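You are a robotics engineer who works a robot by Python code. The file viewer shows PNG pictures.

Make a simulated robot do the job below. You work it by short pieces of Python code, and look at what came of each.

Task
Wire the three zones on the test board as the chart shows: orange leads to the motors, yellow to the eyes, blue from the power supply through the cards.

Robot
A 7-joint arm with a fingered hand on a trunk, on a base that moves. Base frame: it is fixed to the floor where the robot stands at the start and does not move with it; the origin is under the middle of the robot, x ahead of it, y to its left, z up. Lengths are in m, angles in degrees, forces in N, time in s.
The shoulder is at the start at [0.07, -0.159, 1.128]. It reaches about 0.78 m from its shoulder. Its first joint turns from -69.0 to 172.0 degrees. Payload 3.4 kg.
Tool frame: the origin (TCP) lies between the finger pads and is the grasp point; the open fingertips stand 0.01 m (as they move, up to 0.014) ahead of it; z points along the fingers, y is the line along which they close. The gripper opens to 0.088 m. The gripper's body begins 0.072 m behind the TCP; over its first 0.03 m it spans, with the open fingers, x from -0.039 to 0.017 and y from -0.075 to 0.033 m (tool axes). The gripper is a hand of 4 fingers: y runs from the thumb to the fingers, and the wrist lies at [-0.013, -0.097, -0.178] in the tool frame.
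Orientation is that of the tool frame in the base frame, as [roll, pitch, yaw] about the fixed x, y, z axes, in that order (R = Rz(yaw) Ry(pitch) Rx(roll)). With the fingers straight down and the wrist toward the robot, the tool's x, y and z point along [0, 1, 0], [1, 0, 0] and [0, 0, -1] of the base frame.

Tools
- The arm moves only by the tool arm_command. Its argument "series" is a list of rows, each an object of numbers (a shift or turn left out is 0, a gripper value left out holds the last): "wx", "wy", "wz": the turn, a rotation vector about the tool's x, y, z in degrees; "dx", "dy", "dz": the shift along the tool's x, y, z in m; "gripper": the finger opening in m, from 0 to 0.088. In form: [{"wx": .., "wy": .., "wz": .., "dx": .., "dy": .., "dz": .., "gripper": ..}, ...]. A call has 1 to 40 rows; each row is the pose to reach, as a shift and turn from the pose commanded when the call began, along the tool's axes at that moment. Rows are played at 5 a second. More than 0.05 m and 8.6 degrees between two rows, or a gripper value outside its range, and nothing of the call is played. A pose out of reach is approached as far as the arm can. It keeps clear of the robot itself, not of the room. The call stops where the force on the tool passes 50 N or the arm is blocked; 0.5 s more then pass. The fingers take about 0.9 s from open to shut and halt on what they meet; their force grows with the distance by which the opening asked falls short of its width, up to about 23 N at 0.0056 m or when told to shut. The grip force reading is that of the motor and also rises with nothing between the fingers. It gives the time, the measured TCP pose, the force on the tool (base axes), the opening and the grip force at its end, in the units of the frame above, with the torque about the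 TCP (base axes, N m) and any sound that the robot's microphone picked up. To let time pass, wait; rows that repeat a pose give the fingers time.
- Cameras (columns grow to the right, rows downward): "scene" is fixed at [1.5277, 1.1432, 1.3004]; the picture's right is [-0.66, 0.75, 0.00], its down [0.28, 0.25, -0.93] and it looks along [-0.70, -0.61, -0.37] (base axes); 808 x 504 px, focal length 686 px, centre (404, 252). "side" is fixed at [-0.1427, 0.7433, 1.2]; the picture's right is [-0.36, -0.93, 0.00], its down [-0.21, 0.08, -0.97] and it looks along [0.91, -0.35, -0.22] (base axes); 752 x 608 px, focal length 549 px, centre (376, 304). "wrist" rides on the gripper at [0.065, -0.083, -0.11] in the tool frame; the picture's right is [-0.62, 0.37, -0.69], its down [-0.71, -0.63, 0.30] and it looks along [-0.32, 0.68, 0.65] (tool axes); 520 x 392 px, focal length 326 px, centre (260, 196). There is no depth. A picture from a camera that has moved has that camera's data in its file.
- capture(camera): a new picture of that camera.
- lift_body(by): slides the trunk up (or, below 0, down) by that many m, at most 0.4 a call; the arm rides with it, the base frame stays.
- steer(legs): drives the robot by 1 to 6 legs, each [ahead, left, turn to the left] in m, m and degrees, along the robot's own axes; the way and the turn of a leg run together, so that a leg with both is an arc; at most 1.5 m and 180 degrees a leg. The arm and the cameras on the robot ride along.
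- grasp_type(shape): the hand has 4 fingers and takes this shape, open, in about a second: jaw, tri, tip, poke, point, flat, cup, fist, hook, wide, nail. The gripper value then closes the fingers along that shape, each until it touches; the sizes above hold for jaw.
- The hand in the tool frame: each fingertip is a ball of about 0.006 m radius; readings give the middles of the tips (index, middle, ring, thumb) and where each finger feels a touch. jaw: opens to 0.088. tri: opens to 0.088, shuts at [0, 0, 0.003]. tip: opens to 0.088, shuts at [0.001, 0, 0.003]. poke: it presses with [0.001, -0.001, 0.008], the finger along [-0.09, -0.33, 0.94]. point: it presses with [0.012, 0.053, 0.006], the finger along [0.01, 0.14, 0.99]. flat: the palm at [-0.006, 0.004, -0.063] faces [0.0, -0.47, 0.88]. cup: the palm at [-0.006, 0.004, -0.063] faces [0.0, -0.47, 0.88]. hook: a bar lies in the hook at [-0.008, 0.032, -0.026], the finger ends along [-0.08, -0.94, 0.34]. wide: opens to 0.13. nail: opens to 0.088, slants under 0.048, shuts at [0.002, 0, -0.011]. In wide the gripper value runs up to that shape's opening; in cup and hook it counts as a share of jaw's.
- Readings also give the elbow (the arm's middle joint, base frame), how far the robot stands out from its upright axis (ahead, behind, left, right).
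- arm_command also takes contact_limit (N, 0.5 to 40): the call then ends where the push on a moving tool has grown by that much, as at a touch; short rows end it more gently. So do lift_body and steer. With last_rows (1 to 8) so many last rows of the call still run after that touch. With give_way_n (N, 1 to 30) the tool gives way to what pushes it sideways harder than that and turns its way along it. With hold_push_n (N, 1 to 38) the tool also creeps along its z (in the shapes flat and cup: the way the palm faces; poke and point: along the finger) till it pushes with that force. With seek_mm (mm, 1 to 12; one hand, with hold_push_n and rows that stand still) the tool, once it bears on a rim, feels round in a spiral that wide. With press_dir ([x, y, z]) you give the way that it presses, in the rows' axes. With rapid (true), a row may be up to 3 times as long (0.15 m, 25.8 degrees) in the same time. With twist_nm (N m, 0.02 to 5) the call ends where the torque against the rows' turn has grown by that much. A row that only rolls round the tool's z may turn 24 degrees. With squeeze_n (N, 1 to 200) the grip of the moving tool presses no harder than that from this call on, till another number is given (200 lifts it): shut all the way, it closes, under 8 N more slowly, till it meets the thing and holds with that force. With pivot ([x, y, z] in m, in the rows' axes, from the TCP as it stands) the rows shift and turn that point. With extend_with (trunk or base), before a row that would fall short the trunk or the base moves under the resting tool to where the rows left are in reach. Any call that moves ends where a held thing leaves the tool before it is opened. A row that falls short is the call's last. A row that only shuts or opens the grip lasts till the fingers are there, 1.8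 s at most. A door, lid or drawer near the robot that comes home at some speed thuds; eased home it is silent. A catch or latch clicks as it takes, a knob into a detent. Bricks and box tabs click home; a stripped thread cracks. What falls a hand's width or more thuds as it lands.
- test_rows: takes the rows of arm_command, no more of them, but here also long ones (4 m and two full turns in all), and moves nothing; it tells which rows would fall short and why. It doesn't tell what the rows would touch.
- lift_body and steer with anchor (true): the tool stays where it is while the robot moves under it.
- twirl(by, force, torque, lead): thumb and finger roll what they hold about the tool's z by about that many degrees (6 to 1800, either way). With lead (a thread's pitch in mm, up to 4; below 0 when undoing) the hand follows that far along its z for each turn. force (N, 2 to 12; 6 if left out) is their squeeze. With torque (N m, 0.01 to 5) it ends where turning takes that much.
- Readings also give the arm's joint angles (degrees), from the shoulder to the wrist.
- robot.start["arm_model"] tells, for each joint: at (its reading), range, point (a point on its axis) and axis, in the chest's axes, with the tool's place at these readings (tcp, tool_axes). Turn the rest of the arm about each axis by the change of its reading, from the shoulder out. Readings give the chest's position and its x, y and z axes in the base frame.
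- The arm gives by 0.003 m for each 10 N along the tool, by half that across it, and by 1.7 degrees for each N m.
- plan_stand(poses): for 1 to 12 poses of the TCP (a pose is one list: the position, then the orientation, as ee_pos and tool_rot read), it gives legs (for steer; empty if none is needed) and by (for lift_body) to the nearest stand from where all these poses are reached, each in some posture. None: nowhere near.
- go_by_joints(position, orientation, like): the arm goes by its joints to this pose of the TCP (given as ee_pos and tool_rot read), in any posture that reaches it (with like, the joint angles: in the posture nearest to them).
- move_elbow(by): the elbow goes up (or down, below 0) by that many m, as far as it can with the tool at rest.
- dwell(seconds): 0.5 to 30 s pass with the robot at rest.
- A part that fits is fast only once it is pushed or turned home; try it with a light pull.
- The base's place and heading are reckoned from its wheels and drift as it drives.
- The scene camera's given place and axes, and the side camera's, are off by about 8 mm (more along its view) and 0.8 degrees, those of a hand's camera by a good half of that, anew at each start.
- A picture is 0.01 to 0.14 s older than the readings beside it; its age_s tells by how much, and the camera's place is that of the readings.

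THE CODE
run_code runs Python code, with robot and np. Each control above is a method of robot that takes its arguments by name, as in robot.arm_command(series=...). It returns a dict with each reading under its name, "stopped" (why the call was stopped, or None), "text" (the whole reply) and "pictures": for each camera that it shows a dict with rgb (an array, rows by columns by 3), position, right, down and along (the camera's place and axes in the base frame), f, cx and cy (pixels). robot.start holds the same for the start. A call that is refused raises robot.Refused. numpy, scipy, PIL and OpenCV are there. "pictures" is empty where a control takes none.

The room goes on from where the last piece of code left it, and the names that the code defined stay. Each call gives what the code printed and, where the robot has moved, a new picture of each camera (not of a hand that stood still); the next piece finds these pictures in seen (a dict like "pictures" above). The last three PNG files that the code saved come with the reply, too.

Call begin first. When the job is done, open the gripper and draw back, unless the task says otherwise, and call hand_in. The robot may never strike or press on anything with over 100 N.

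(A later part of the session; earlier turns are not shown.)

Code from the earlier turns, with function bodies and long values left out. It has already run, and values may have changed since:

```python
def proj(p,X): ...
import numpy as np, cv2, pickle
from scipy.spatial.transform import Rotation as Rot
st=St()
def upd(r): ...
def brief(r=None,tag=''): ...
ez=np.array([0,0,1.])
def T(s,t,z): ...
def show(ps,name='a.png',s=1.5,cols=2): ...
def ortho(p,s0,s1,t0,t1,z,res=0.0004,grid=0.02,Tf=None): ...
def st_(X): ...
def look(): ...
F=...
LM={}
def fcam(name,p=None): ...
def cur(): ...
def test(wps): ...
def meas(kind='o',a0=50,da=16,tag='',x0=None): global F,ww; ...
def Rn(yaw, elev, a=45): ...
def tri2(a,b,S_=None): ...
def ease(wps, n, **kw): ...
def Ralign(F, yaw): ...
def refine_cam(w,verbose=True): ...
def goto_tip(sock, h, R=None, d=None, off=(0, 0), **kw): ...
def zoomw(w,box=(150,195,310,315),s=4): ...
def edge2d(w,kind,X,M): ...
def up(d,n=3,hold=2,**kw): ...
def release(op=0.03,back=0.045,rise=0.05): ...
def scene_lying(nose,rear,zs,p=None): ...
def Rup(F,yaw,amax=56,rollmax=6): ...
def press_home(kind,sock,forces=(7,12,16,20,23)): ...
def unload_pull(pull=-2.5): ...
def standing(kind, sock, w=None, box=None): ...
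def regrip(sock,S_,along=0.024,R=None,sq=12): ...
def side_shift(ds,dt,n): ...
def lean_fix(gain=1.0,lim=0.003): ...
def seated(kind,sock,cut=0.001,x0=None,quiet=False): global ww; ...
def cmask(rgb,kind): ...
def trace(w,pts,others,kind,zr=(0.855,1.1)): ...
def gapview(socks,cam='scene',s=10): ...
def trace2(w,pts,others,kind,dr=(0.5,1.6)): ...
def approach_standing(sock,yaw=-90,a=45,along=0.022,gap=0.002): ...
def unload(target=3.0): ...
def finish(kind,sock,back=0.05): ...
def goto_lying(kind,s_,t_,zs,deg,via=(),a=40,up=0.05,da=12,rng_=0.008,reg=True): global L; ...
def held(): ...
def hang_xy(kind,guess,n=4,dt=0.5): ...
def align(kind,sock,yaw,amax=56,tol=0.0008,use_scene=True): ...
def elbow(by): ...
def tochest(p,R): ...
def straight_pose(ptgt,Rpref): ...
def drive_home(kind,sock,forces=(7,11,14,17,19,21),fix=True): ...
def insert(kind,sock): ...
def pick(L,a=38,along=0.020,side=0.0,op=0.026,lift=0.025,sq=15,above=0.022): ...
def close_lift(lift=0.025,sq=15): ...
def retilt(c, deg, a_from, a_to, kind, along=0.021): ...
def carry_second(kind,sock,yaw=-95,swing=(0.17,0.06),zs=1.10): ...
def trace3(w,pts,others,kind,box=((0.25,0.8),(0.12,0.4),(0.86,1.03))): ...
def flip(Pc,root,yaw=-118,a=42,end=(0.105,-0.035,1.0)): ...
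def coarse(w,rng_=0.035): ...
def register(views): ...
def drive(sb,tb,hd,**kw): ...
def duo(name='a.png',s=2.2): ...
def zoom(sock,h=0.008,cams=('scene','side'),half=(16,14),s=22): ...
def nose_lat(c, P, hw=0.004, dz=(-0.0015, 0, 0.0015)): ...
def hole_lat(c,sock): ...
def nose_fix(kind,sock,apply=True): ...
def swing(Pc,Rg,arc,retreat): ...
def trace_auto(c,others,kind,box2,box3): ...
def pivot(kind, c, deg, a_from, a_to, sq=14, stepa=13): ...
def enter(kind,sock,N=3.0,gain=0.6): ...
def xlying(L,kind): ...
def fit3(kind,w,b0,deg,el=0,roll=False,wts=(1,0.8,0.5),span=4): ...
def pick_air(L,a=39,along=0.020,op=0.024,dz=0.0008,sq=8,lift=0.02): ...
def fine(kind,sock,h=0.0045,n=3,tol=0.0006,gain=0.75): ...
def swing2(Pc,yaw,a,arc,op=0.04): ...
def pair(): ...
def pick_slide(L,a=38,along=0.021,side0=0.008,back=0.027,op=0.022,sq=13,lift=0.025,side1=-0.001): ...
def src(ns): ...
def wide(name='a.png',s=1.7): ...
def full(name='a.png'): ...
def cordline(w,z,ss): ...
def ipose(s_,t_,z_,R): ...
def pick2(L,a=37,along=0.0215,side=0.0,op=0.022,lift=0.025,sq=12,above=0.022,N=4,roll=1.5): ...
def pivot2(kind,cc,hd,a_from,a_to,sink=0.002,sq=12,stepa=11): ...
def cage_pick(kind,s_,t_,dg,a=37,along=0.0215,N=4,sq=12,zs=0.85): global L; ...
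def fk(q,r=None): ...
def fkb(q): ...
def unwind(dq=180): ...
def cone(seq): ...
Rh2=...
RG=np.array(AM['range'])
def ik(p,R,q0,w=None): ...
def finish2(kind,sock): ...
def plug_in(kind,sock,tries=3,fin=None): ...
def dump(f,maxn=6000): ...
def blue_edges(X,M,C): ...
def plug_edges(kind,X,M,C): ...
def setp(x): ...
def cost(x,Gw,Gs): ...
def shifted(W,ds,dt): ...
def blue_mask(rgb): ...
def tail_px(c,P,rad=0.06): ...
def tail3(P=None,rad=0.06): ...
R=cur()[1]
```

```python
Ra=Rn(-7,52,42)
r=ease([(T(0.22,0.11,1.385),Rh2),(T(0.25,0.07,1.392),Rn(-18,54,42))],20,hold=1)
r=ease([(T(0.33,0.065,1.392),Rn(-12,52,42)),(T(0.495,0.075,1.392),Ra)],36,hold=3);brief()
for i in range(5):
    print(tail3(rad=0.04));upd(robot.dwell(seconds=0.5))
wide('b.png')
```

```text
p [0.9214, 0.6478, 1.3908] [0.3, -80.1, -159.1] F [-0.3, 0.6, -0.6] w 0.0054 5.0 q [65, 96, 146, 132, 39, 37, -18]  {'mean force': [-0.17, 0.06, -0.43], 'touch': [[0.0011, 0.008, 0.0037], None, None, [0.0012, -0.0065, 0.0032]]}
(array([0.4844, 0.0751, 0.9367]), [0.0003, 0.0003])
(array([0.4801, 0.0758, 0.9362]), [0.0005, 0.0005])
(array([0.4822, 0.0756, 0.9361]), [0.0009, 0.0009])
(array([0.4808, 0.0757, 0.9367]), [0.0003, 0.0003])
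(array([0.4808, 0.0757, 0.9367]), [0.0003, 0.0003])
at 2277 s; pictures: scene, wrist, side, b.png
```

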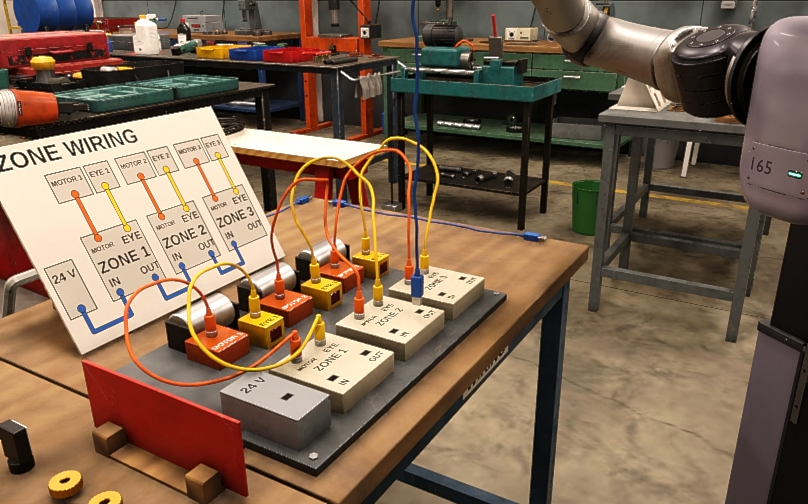

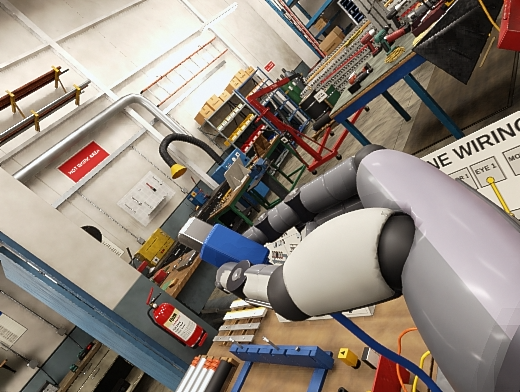

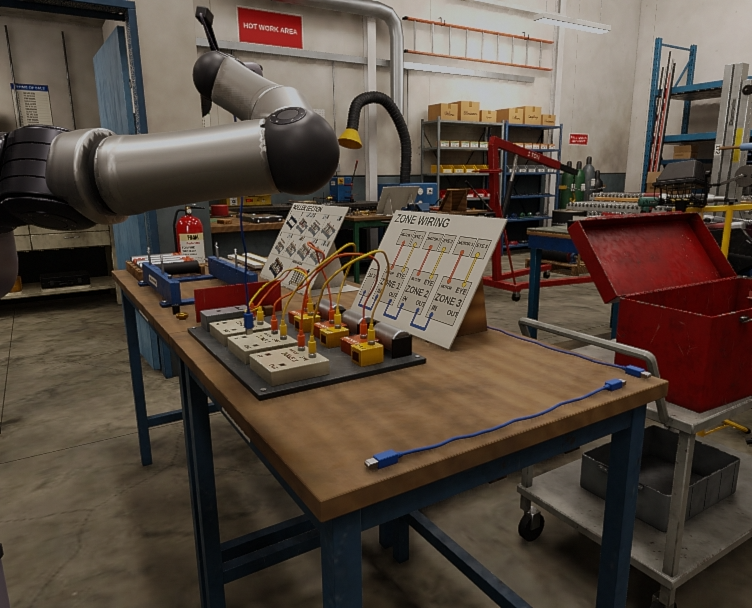

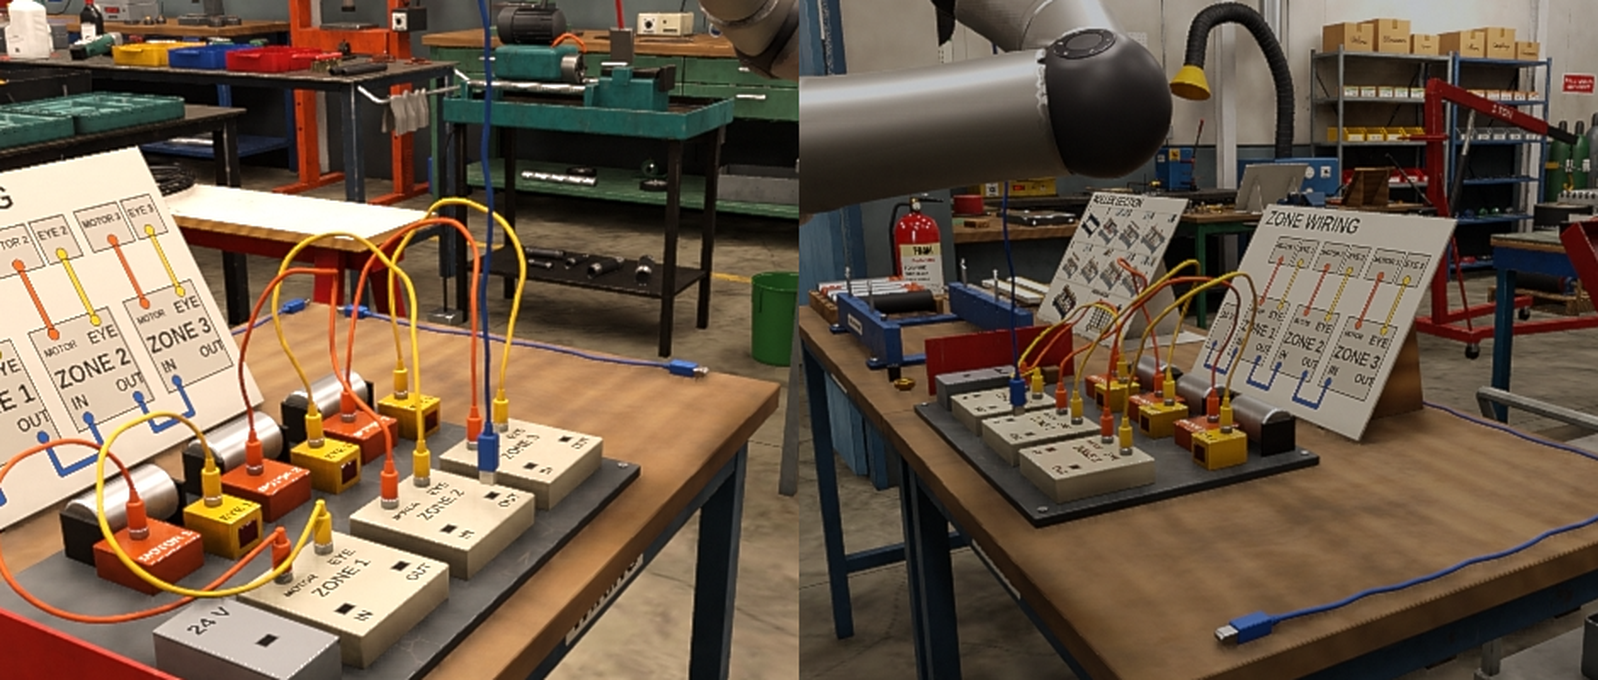

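```python
t0=0.082;s0=0.497
W=[(T(s0+0.04,t0,1.368),Ra),(T(s0+0.10,t0,1.353),Ra),(T(s0+0.16,t0,1.323),Rn(-8,48,42)),(T(s0+0.20,t0,1.28),Rn(-10,42,42))]
tx=test([(T(s0,t0,1.371),Ra)]+W);print(tx)
if tx=='ok':
    r=ease([(T(s0,t0,1.385),Ra),(T(s0,t0,1.371),Ra)],12,hold=3);print(tail3(rad=0.03))
    r=ease(W,30,hold=3);brief();print(tail3(T(0.505,0.082,0.9),rad=0.03));duo('b.png')
```

```text
ok
(array([0.4796, 0.0822, 0.9175]), [0.0002, 0.0002])
 p [1.1181, 0.6898, 1.2774] [-86.6, -89.7, -69.5] F [1.0, 0.7, 0.4] w 0.0054 5.1 q [81, 56, 112, 107, 17, 43, -23]  {'mean force': [-0.02, 0.06, -0.05], 'touch': [[0.0011, 0.0078, 0.0045], None, None, [0.0008, -0.0071, 0.0026]]}
(array([0.4768, 0.0833, 0.9142]), [0.0019, 0.0019])
at 2288 s; pictures: scene, wrist, side, b.png
```

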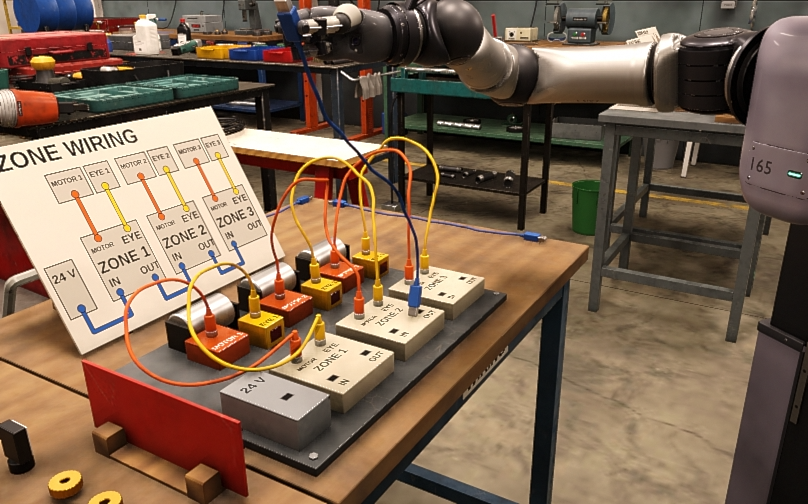

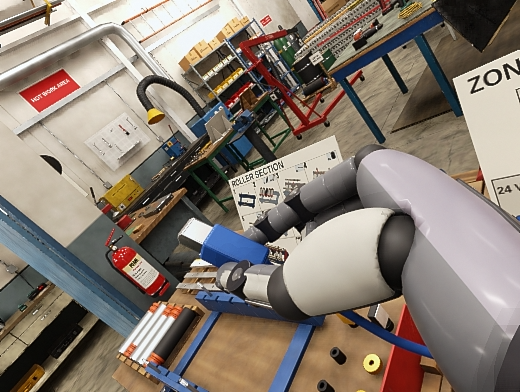

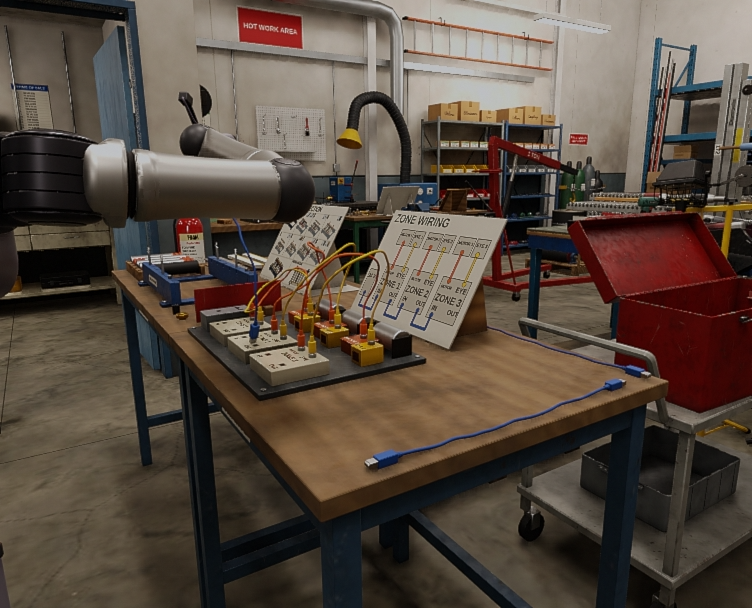

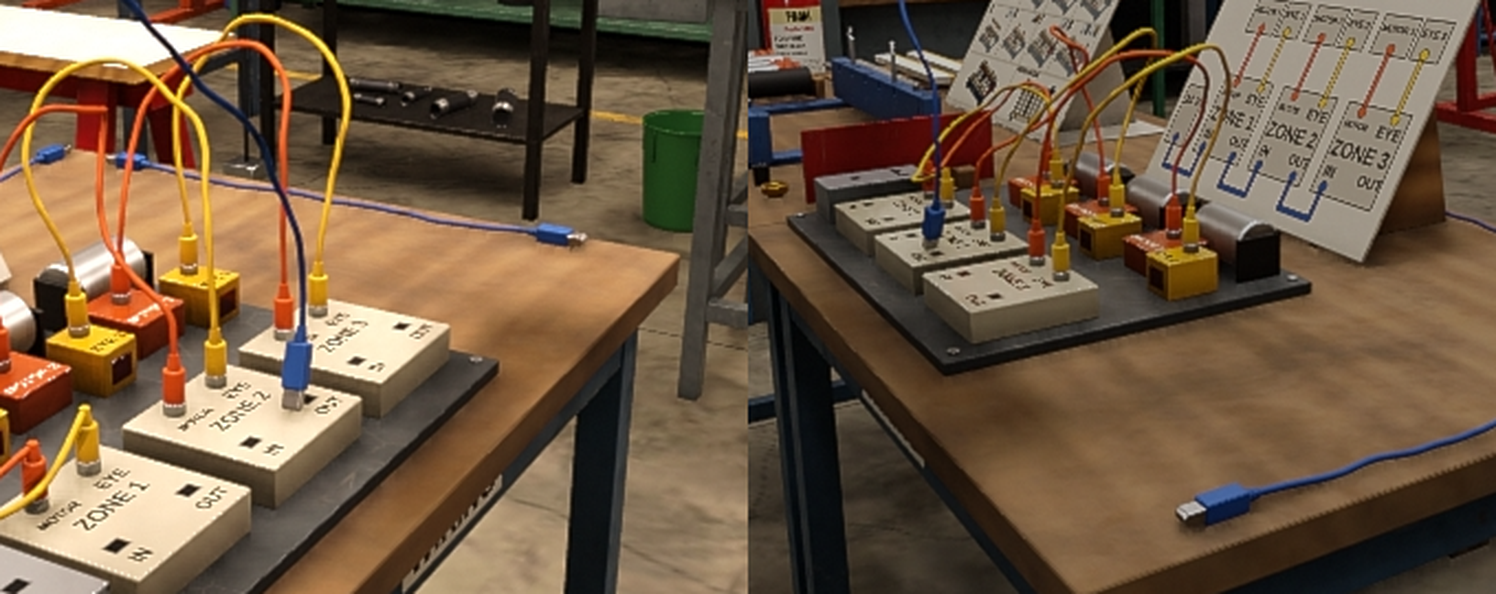

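```python
Rb=Rn(-10,38,42)
W=[(T(0.745,t0,1.285),Rn(-10,42,42)),(T(0.775,t0,1.26),Rb)]
tx=test(W+[(T(0.80,t0,1.21),Rb),(T(0.79,t0,1.16),Rn(-15,25,42))]);print(tx)
if tx=='ok':
    r=ease(W,16,hold=3);brief();print(tail3(T(0.495,0.082,0.9),rad=0.03));duo('b.png')
```

```text
ok
 p [1.1955, 0.7092, 1.2588] [-179.5, -85.9, 23.7] F [0.2, -0.1, -0.3] w 0.0054 5.1 q [85, 41, 107, 90, 17, 41, -27]  {'mean force': [-0.07, 0.02, -0.09], 'touch': [[0.0008, 0.0081, 0.0042], None, None, [0.0013, -0.0066, 0.0025]]}
(array([0.5527, 0.0758, 0.9025]), [0.0018, 0.0018])
at 2292 s; pictures: scene, wrist, side, b.png
```

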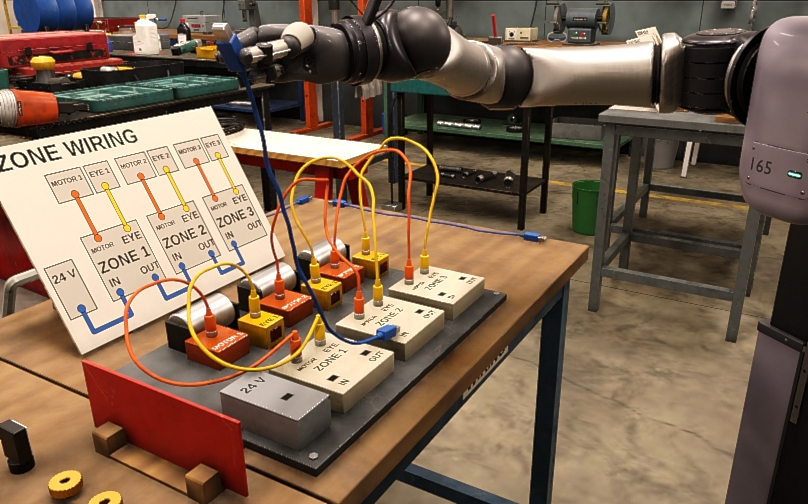

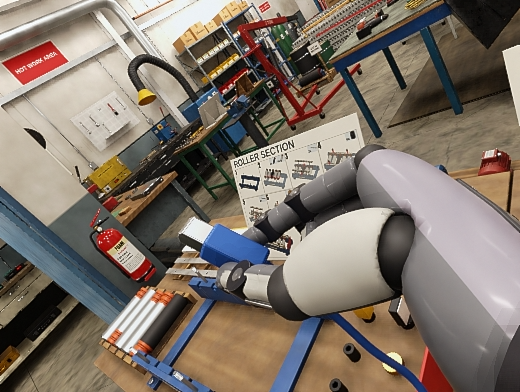

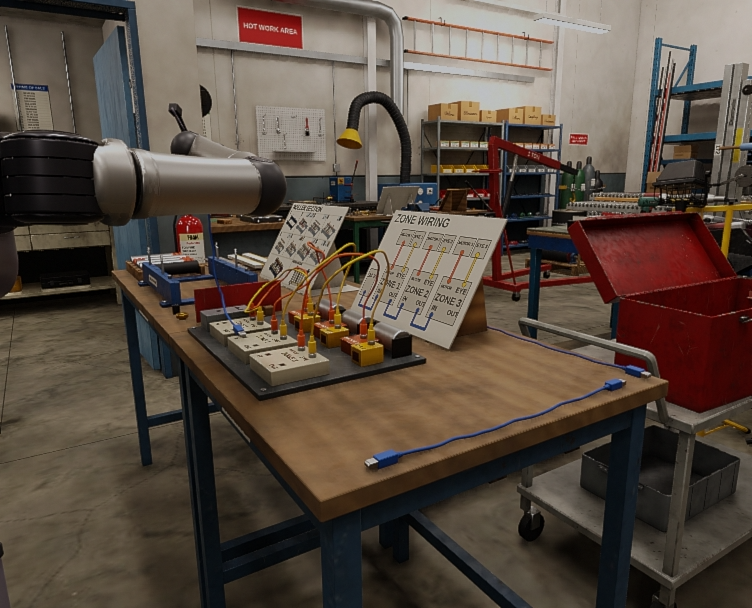

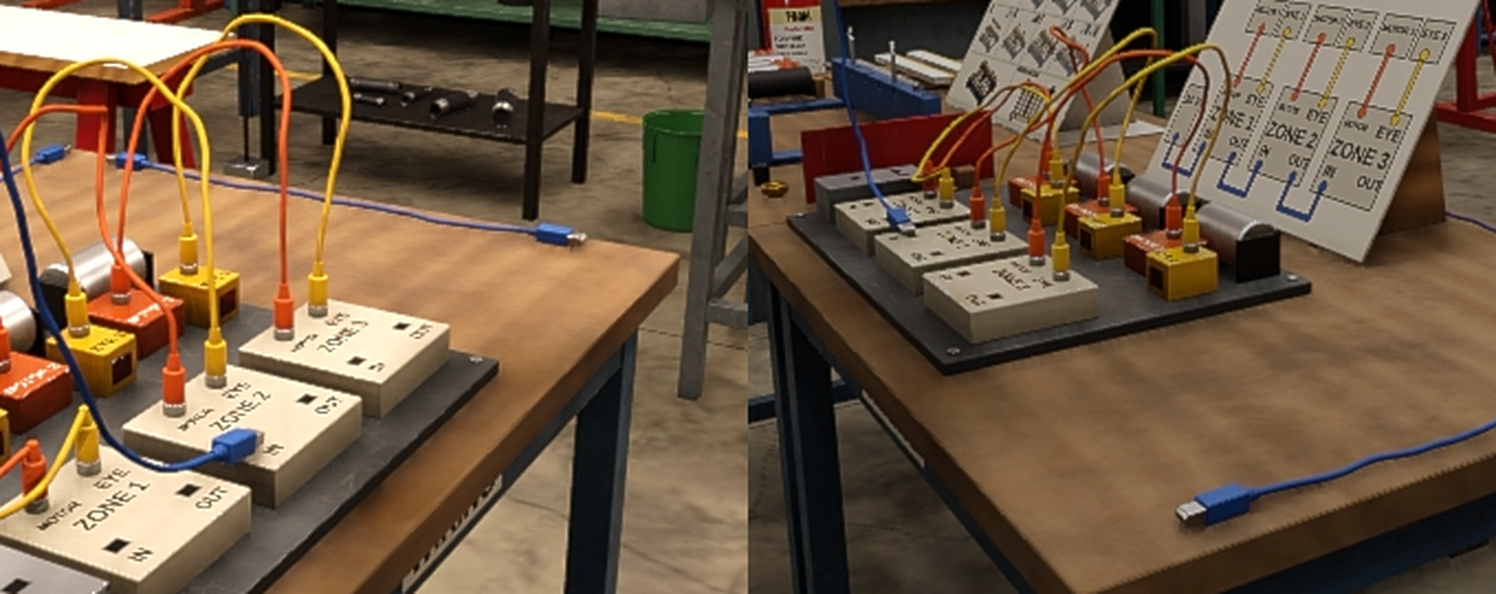

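```python
r=ease([(T(0.72,t0,1.245),Rb)],14,hold=3);brief();print(tail3(T(0.53,0.082,0.9),rad=0.035));duo('b.png')
```

```text
p [1.1401, 0.6969, 1.245] [-179.5, -85.9, 23.7] F [-0.2, -0.7, -0.9] w 0.0054 5.5 q [82, 52, 108, 103, 17, 43, -25]  {'mean force': [-0.05, -0.09, -0.76], 'touch': [[0.0015, 0.0081, 0.0042], None, None, [0.0013, -0.007, 0.0028]]}
(array([0.5622, 0.0754, 0.8979]), [0.0003, 0.0003])
at 2295 s; pictures: scene, wrist, side, b.png
```

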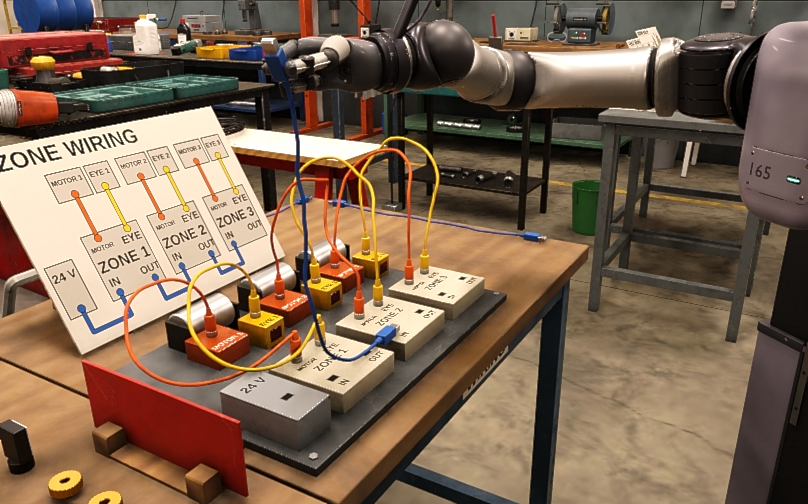

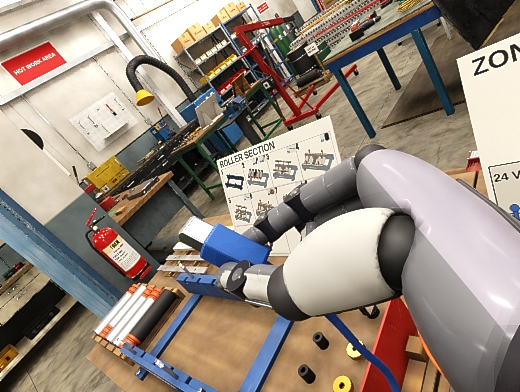

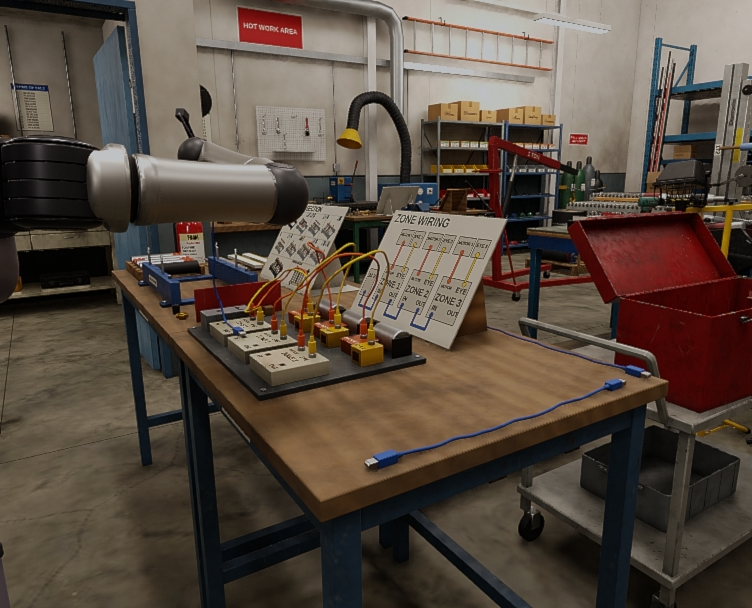

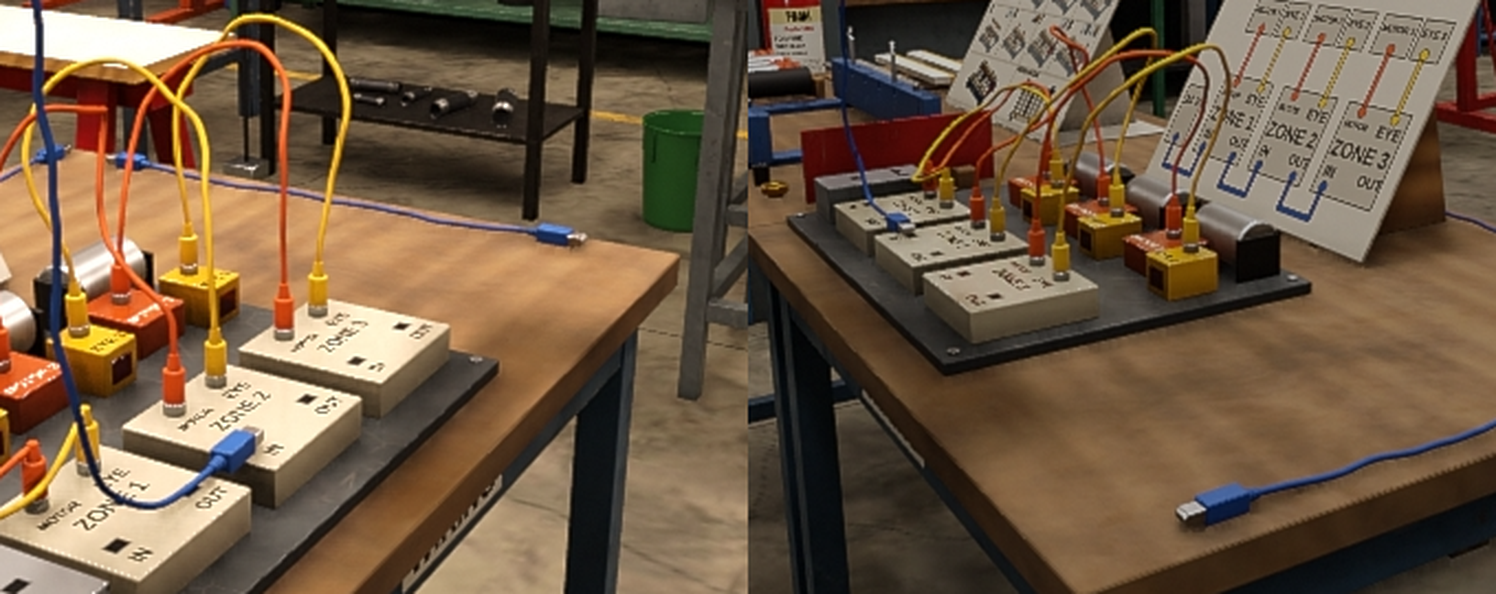

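```python
W=[(T(0.715,0.075,1.21),Rn(-30,18,42)),(T(0.715,0.065,1.17),Rn(-55,-8,42)),(T(0.72,0.06,1.12),Rn(-80,-42,45))]
tx=test(W);print(tx)
if tx=='ok':
    r=ease(W,30,hold=2);brief();print(tail3(T(0.55,0.082,0.9),rad=0.035));im=meas('b',a0=58,x0=F['x']);wide('b.png')
```

```text
ok
 p [1.1351, 0.7173, 1.1182] [-179.8, -2.9, 94.3] F [-0.7, -1.2, 0.5] w 0.0054 5.2 q [103, 32, 86, 66, 97, 60, -172]  {'mean force': [0.43, 0.33, -0.2], 'touch': [[0.001, 0.0084, 0.0042], None, None, [0.0011, -0.0073, 0.0026]]}
(array([0.5622, 0.0747, 0.8968]), [0.001, 0.001])
 [67.6  2.7  1.2 19.7 -0.4  0.2] 88 tip [0.7236 0.031  1.1049] n s,t,z [ 0.114 -0.936 -0.333]
at 2302 s; pictures: scene, wrist, side, b.png
```

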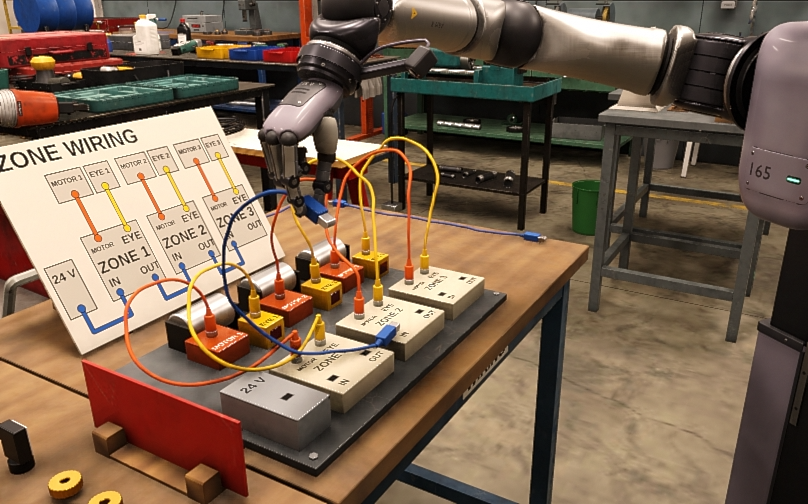

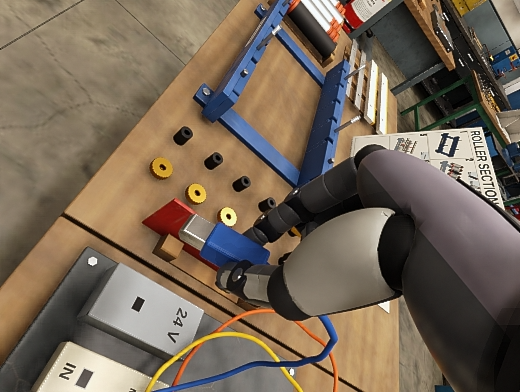

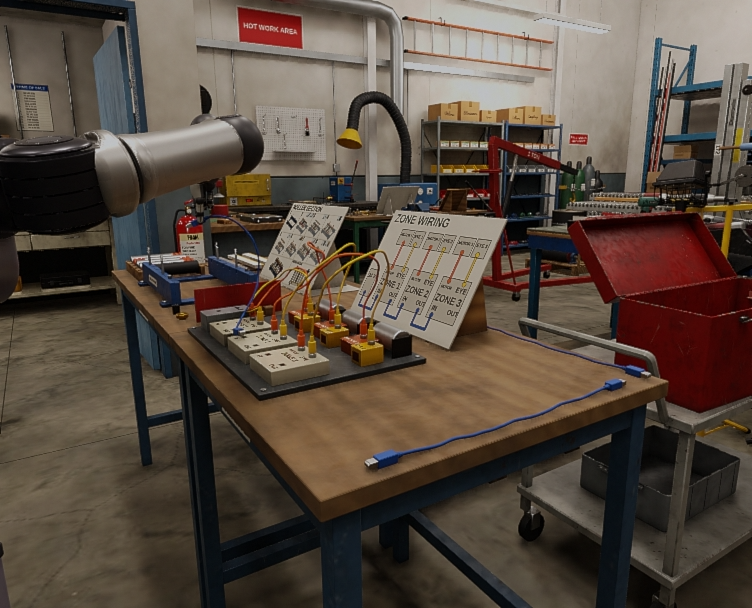

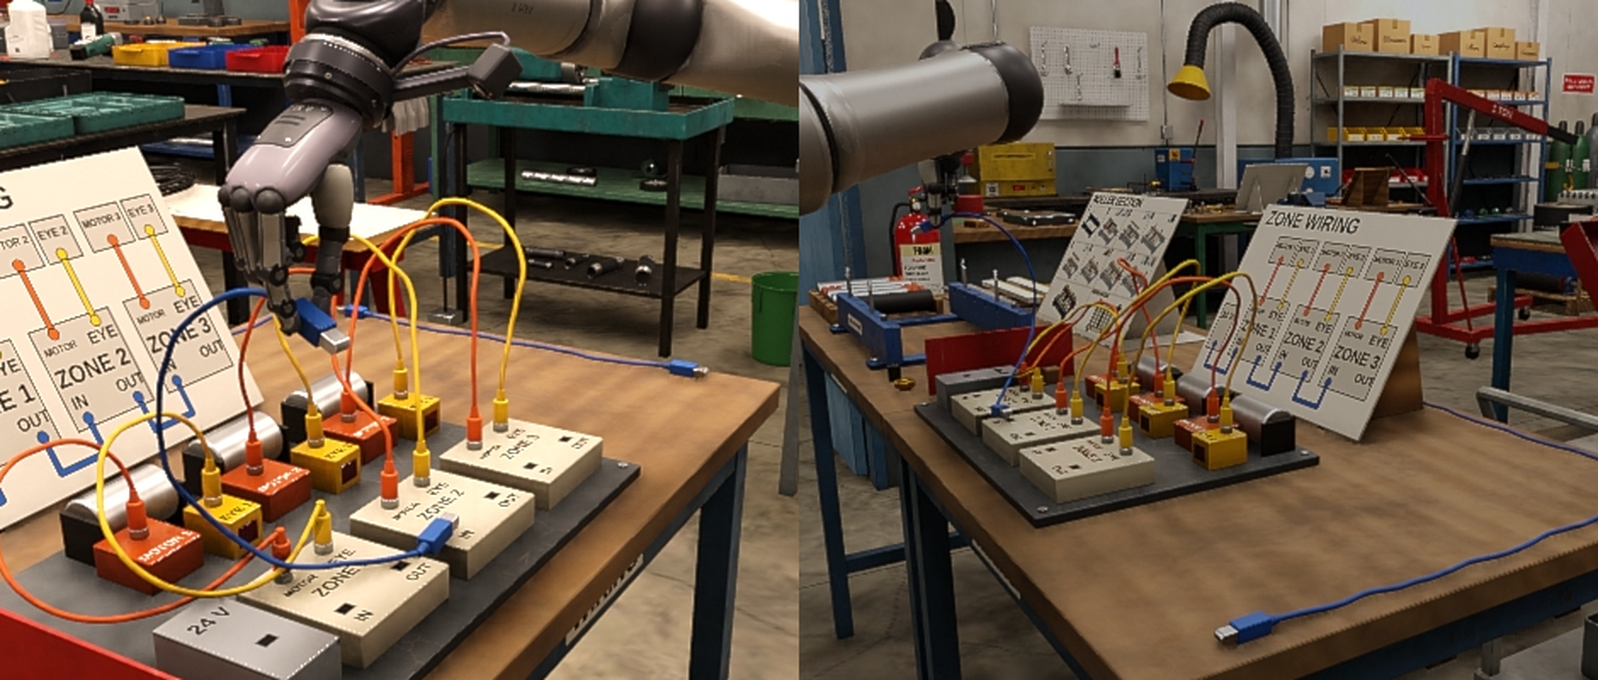

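```python
q=np.array(st.r['joint angles']);p0,R0=fkb(q);print(q,st.r['trunk travel left (down, up)'])
def selfmo(q,j3s,p=None,R=None):
    if p is None: p,R=fkb(q)
    for j3 in j3s:
        q=ik(p,R,q,w=lambda x,j3=j3:np.array([(x[2]-j3)*1.0]));print(np.round(q).astype(int))
    return q
qq=selfmo(q,range(80,-41,-15))
```

```text
[ 103.3   32.5   85.6   66.3   96.9   60.2 -171.5] [-0.823, 0.017]
[ 106   32   80   66  101   58 -172]
[ 114   30   65   66  114   51 -175]
[ 122   26   50   66  129   45 -180]
[ 128   20   35   66  148   39 -189]
[ 132   11   20   66  173   36 -202]
[ 135    2    5   66  201   38 -218]
[ 134   -8  -10   66  226   43 -231]
[ 131  -17  -25   66  245   51 -238]
[ 126  -25  -40   66  260   59 -241]
at 2302 s; pictures: none, as the robot has not moved
```

```python
def jpath(q,wps,j3s,n=6):
    p,R=fkb(q);off=p-cur()[0] if False else 0
    j3=q[2]
    for (p1,R1),k3 in zip(wps,j3s):
        for f in np.linspace(0,1,n+1)[1:]:
            pp=p+(p1-p)*f;RR=R@Rot.from_rotvec(f*Rot.from_matrix(R.T@R1).as_rotvec()).as_matrix();jj=j3+(k3-j3)*f
            q=ik(pp,RR,q,w=lambda x:np.array([(x[2]-jj)*1.0]))
        p,R,j3=p1,R1,k3;print('  ',np.round(q).astype(int))
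    return q
for k3 in(100,85,60):
    print(k3);jpath(q,[(T(0.725,0.07,1.05),Rn(-90,-70,45)),(T(0.735,0.08,1.0),Rn(-90,-90,45)),(T(0.7387,0.089,0.93),Rn(-90,-90,65))],[k3]*3)
print('other way')
for el in(-15,-25):
  for s_ in(0.72,0.66):
    print(el,s_);jpath(q,[(T(s_,0.06,1.12),Rn(-80,el,45)),(T(s_,0.06,1.12),Rn(-80,el,45)),(T(s_,0.06,1.12),Rn(-80,el,45)),(T(s_,0.06,1.10),Rn(-80,-42,45)),(T(0.735,0.08,1.0),Rn(-90,-90,45)),(T(0.7387,0.089,0.93),Rn(-90,-90,65))],[85,30,-20,-20,0,0],n=10)
```

```text
100
   [  85   33  100   79   56   63 -174]
   [  75   29  100   81   26   64 -169]
   [  61   22  100   73   -8   63 -164]
85
   [  95   33   85   79   64   56 -169]
   [  85   29   85   81   32   60 -161]
   [  70   22   85   73    0   63 -155]
60
   [ 111   29   60   79   77   43 -163]
   [ 102   24   60   81   42   51 -146]
   [  86   17   60   73   13   62 -139]
other way
-15 0.72
   [  99   31   85   49  130   62 -186]
   [ 119   20   30   49  188   55 -208]
   [ 121   -2  -20   49  248   68 -227]
   [ 131  -15  -20   67  242   46 -238]
   [ 125  -17    0   81  229  -15 -268]
   [ 106  -19    0   73  225  -41 -274]
-15 0.66
   [ 101   46   85   69  126   59 -181]
   [ 129   32   30   69  181   48 -208]
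   [ 132   -1  -20   69  248   67 -239]
   [ 140  -14  -20   85  248   45 -252]
   [ 125  -17    0   81  229  -15 -268]
   [ 106  -19    0   73  225  -41 -274]
-25 0.72
   [ 101   32   85   56  118   60 -181]
   [ 123   19   30   56  178   48 -205]
   [ 126   -6  -20   56  244   61 -231]
   [ 131  -15  -20   67  242   46 -238]
   [ 125  -17    0   81  229  -15 -268]
   [ 106  -19    0   73  225  -41 -274]
-25 0.66
   [ 103   46   85   75  115   59 -176]
   [ 133   31   30   75  169   42 -202]
   [ 136   -5  -20   75  246   59 -243]
   [ 140  -14  -20   85  248   45 -252]
   [ 125  -17    0   81  229  -15 -268]
   [ 106  -19    0   73  225  -41 -274]
at 2302 s; pictures: none, as the robot has not moved
```

```python
W=[(T(0.725,0.065,1.06),Rn(-88,-70,45)),(T(0.735,0.068,1.0),Rn(-90,-90,45)),(T(0.7387,0.068,0.975),Rn(-90,-90,60))]
tx=test(W);print(tx)
if tx=='ok':
    r=ease(W,24,hold=2);brief();im=meas('b',a0=68,x0=F['x']);wide('b.png')
    q=np.array(st.r['joint angles']);qq=selfmo(q,range(int(q[2])-10,-30,-20));print(st_(np.array(st.r['elbow'])))
```

```text
ok
 p [1.1561, 0.7153, 0.976] [179.9, 59.9, 104.1] F [0.2, -0.4, -0.3] w 0.0054 5.3 q [96, 19, 58, 82, 24, 63, -140]  {'mean force': [-0.54, -0.17, -0.47], 'touch': [[0.0015, 0.008, 0.004], None, None, [0.0008, -0.0079, 0.0031]]}
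 [68.1  1.8  1.9 19.5 -1.1  0.4] 87 tip [0.7389 0.0652 0.9436] n s,t,z [-0.031 -0.142 -0.989]
[ 102   14   48   82   29   60 -132]
[ 112    1   28   82   40   51 -116]
[118 -16   8  82  48  38 -98]
[117 -34 -12  82  50  26 -77]
[ 0.3914 -0.0108  1.2118]
at 2307 s; pictures: scene, wrist, side, b.png
```

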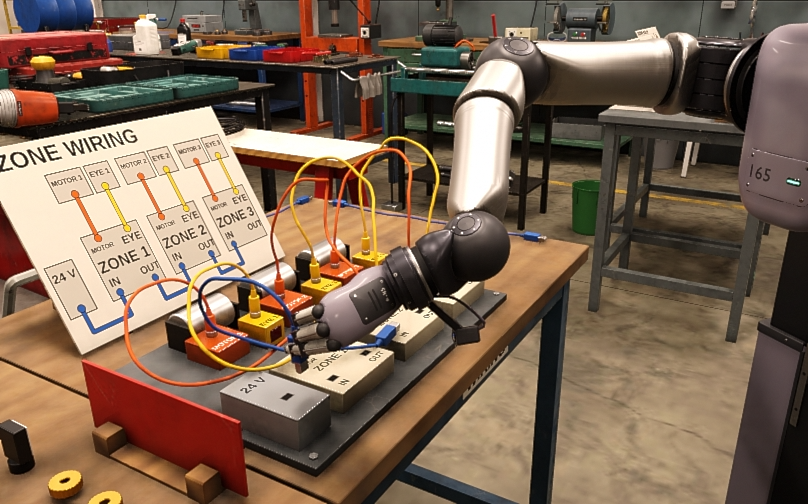

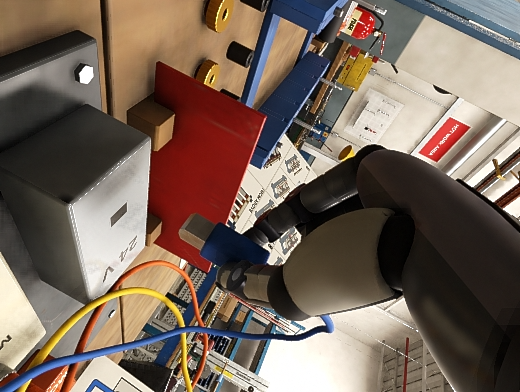

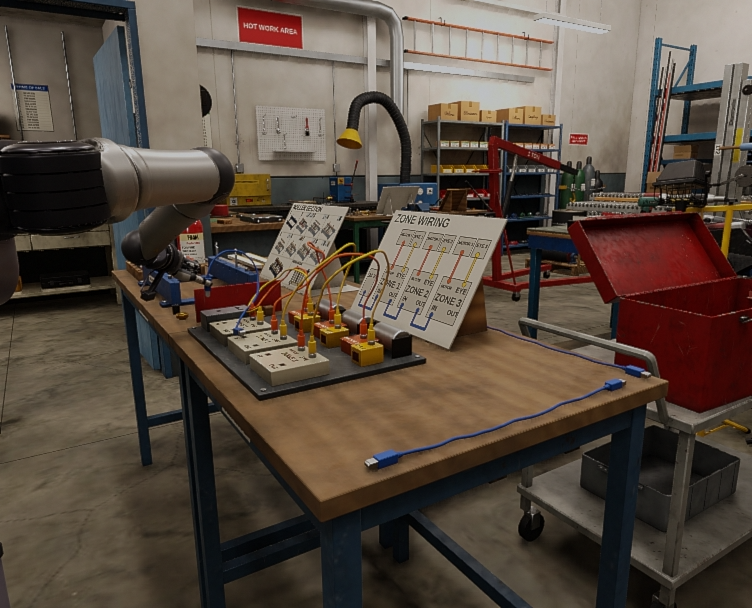

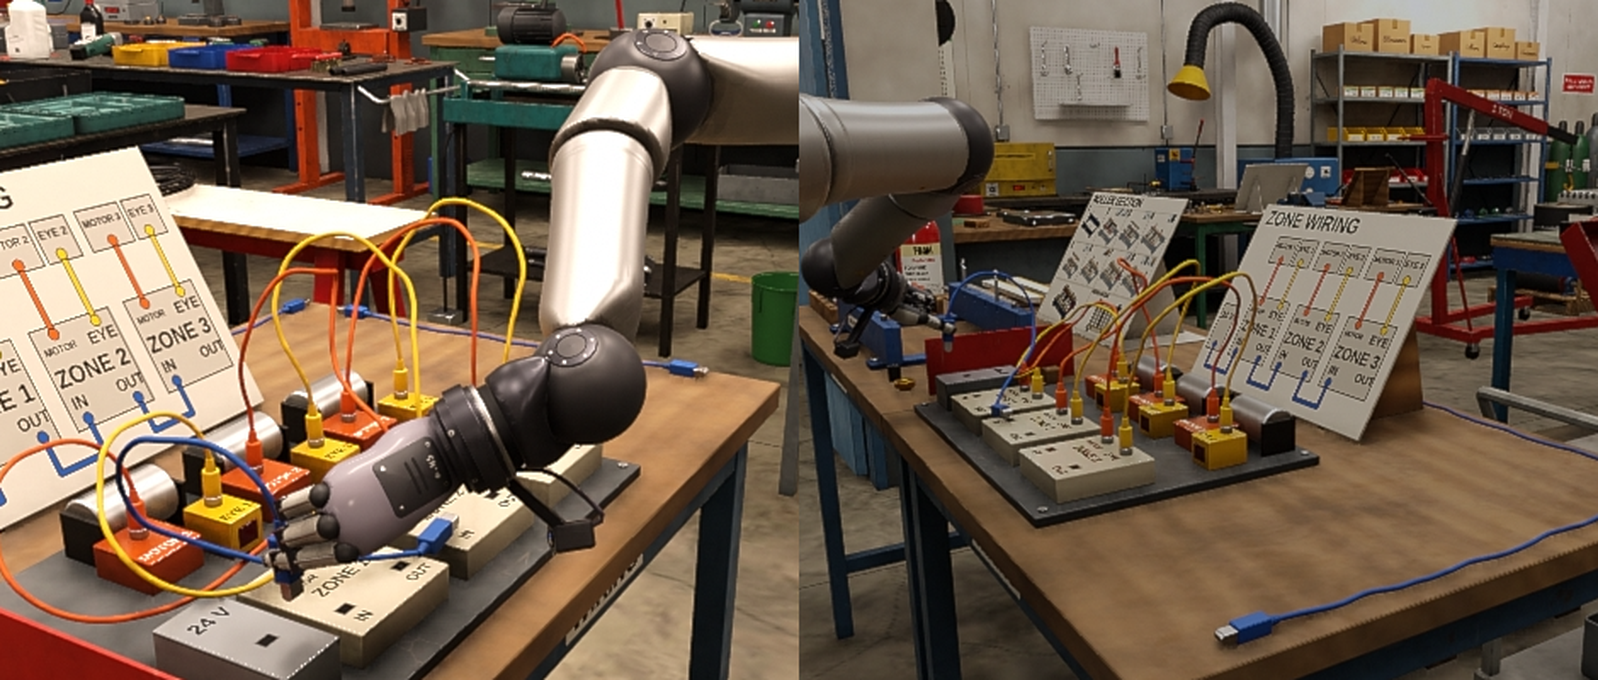

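```python
w=look();w2=refine_cam(w);print(st_(w['position']),st_(w2['position']))
z=LM['24V'][2]
a=ortho(w2,0.70,0.78,0.04,0.12,z,0.0001,0.01);b=ortho(fcam('scene'),0.70,0.78,0.04,0.12,z,0.0001,0.01)
show([a,b],s=1)
dump(refine_cam);dump(ortho)
```

```text
reg ['t24', '24V'] shift [-1.6 -0.5 -0.6] rms 0.43
[ 0.6541 -0.0651  0.9751] [ 0.6527 -0.0658  0.9745]
refine_cam ('w', 'verbose') (True,)

patchpairs w lis1 0.007 0.7 0.33 ('search', 'thr', 'maxd') ()4 sockpairs w lis1 0.007 0.75 USED ('search', 'thr', 'skip') ()4 get_iter p swap lis0 swap get_iter for_iter ->p; np .linalg .norm T p 0 binary_su ()0 w 'position' binary_su - ()1 0.33 bool(<) pop_jump_ jump_back p list_appe jump_back end_for pop_top swap ->p; + ->pr; 
pr to_bool pop_jump_ 
print 'no landmarks' ()1 pop_top w return_va 
np .array pr get_iter p swap lis0 swap get_iter for_iter ->p; T p 0 binary_su ()0 list_appe jump_back end_for pop_top swap ->p; ()1 ->X; projN w np .array pr get_iter p swap lis0 swap get_iter for_iter ->p; T p 1 binary_su ()0 list_appe jump_back end_for pop_top swap ->p; ()1 ()2 ->uv; 
w 'tool' binary_su unpack_se ->p0; ->R0; 
R0 p0 w tup3 <code object mk at 0x7f2fdefd2730, file "<string>", line 9> make_func set_funct ->mk; 
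X mk uv tup3 <code object <lambda> at 0x7f2fdf8558f0, file "<string>", li make_func set_funct ->f; 
least_squares f np .zeros 6 ()1 'soft_l1' 0.001 ('loss', 'x_scale') ()4 ->o; 
verbose to_bool pop_jump_ print ' reg' pr get_iter p swap lis0 swap get_iter for_iter ->p, p; 2 binary_su list_appe jump_back end_for pop_top swap ->p; 'shift' np .round np .array es et ez lis3 ()1 o .x None 3 binary_sl @ 1000.0 * 1 ()2 'rms' round np .sqrt np .mean o .fun None -6 binary_sl 2 ** ()1 ()1 0.4 * 2 ()2 ()6 pop_top 
mk o .x ()1 return_va swap pop_top 
swap ->p; reraise swap pop_top 
swap ->p; reraise swap pop_top swap ->p; reraise swap pop_top 
swap ->p; reraise 
    
    Rot .from_rotvec x 3 None binary_sl ()1 .as_matrix ()0 R0 @ ->R; p0 x None 3 binary_sl + ->p, R; CRc @ ->Rc; 
    dict w p, R CP @ + Rc None None sli2 0 tup2 binary_su Rc None None sli2 1 tup2 binary_su Rc None None sli2 2 tup2 binary_su p, R tup2 ('position', 'right', 'down', 'along', 'tool') ()6 return_va 
    
    np .r_ projN mk x ()1 X ()2 uv - .ravel ()0 0.4 / x None 3 binary_sl 0.001 / x 3 None binary_sl 0.003 / tup3 binary_su return_va 
ortho ('p', 's0', 's1', 't0', 't1', 'z', 'res', 'grid', 'Tf') (0.0004, 0.02, None)

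Tf copy to_bool pop_jump_ pop_top T ->Tf; 
np .arange s1, s0 res unary_neg ()3 ->ss; np .arange t1, t0 res unary_neg ()3 ->tt; 
np .meshgrid ss, tt ()2 unpack_se ->Sg, Tg; 
Tf 0 0 z ()3 ->o, Tf; 1 0 z ()3 o - ->a, Tf; 0 1 z ()3 o - ->b; 
o, Sg (Ellipsis, None) binary_su a * + Tg (Ellipsis, None) binary_su b * + p 'position' binary_su - ->X; 
X p 'along' binary_su @ ->d; p 'cx' binary_su p 'f' binary_su X p 'right' binary_su @ * d / + 0.5 - ->u; p 'cy' binary_su p 'f' binary_su X p 'down' binary_su @ * d / + 0.5 - ->v; 
-10 u d 0 <= ->; 
cv2 .remap p 'rgb' binary_su u .astype np .float32 ()1 v .astype np .float32 ()1 cv2 .INTER_CUBIC ()4 ->im; 
np .ascontiguousarray im ()1 ->im; 
grid to_bool pop_jump_ 
np .arange np .ceil s0, grid / ()1 grid * s1, grid ()3 get_iter for_iter ->s; 
int round s1 s - res / ()1 ()1 ->x; cv2 .line im x 0 tup2 x 8 tup2 (0, 255, 255) 1 ()5 pop_top cv2 .putText im '%d' round s 1000 * ()1 % x 12 - 20 tup2 cv2 .FONT_HERSHEY_SIMPLEX 0.4 (0, 255, 255) 1 ()7 pop_top 
np .arange np .ceil t0, grid / ()1 grid * t1, grid ()3 get_iter for_iter ->t; 
int round t1 t - res / ()1 ()1 ->y; cv2 .drawMarker im x y tup2 (0, 255, 255) cv2 .MARKER_CROSS 5 1 ()6 pop_top jump_back 
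end_for pop_top jump_back 
end_for pop_top 
np .arange np .ceil t0, grid / ()1 grid * t1, grid ()3 get_iter for_iter ->t; 
int round t1 t - res / ()1 ()1 ->y; cv2 .putText im '%d' round t 1000 * ()1 % 2 y 4 + tup2 cv2 .FONT_HERSHEY_SIMPLEX 0.4 (0, 255, 255) 1 ()7 pop_top jump_back 
end_for pop_top 
im return_va
at 2307 s; pictures: a.png
```

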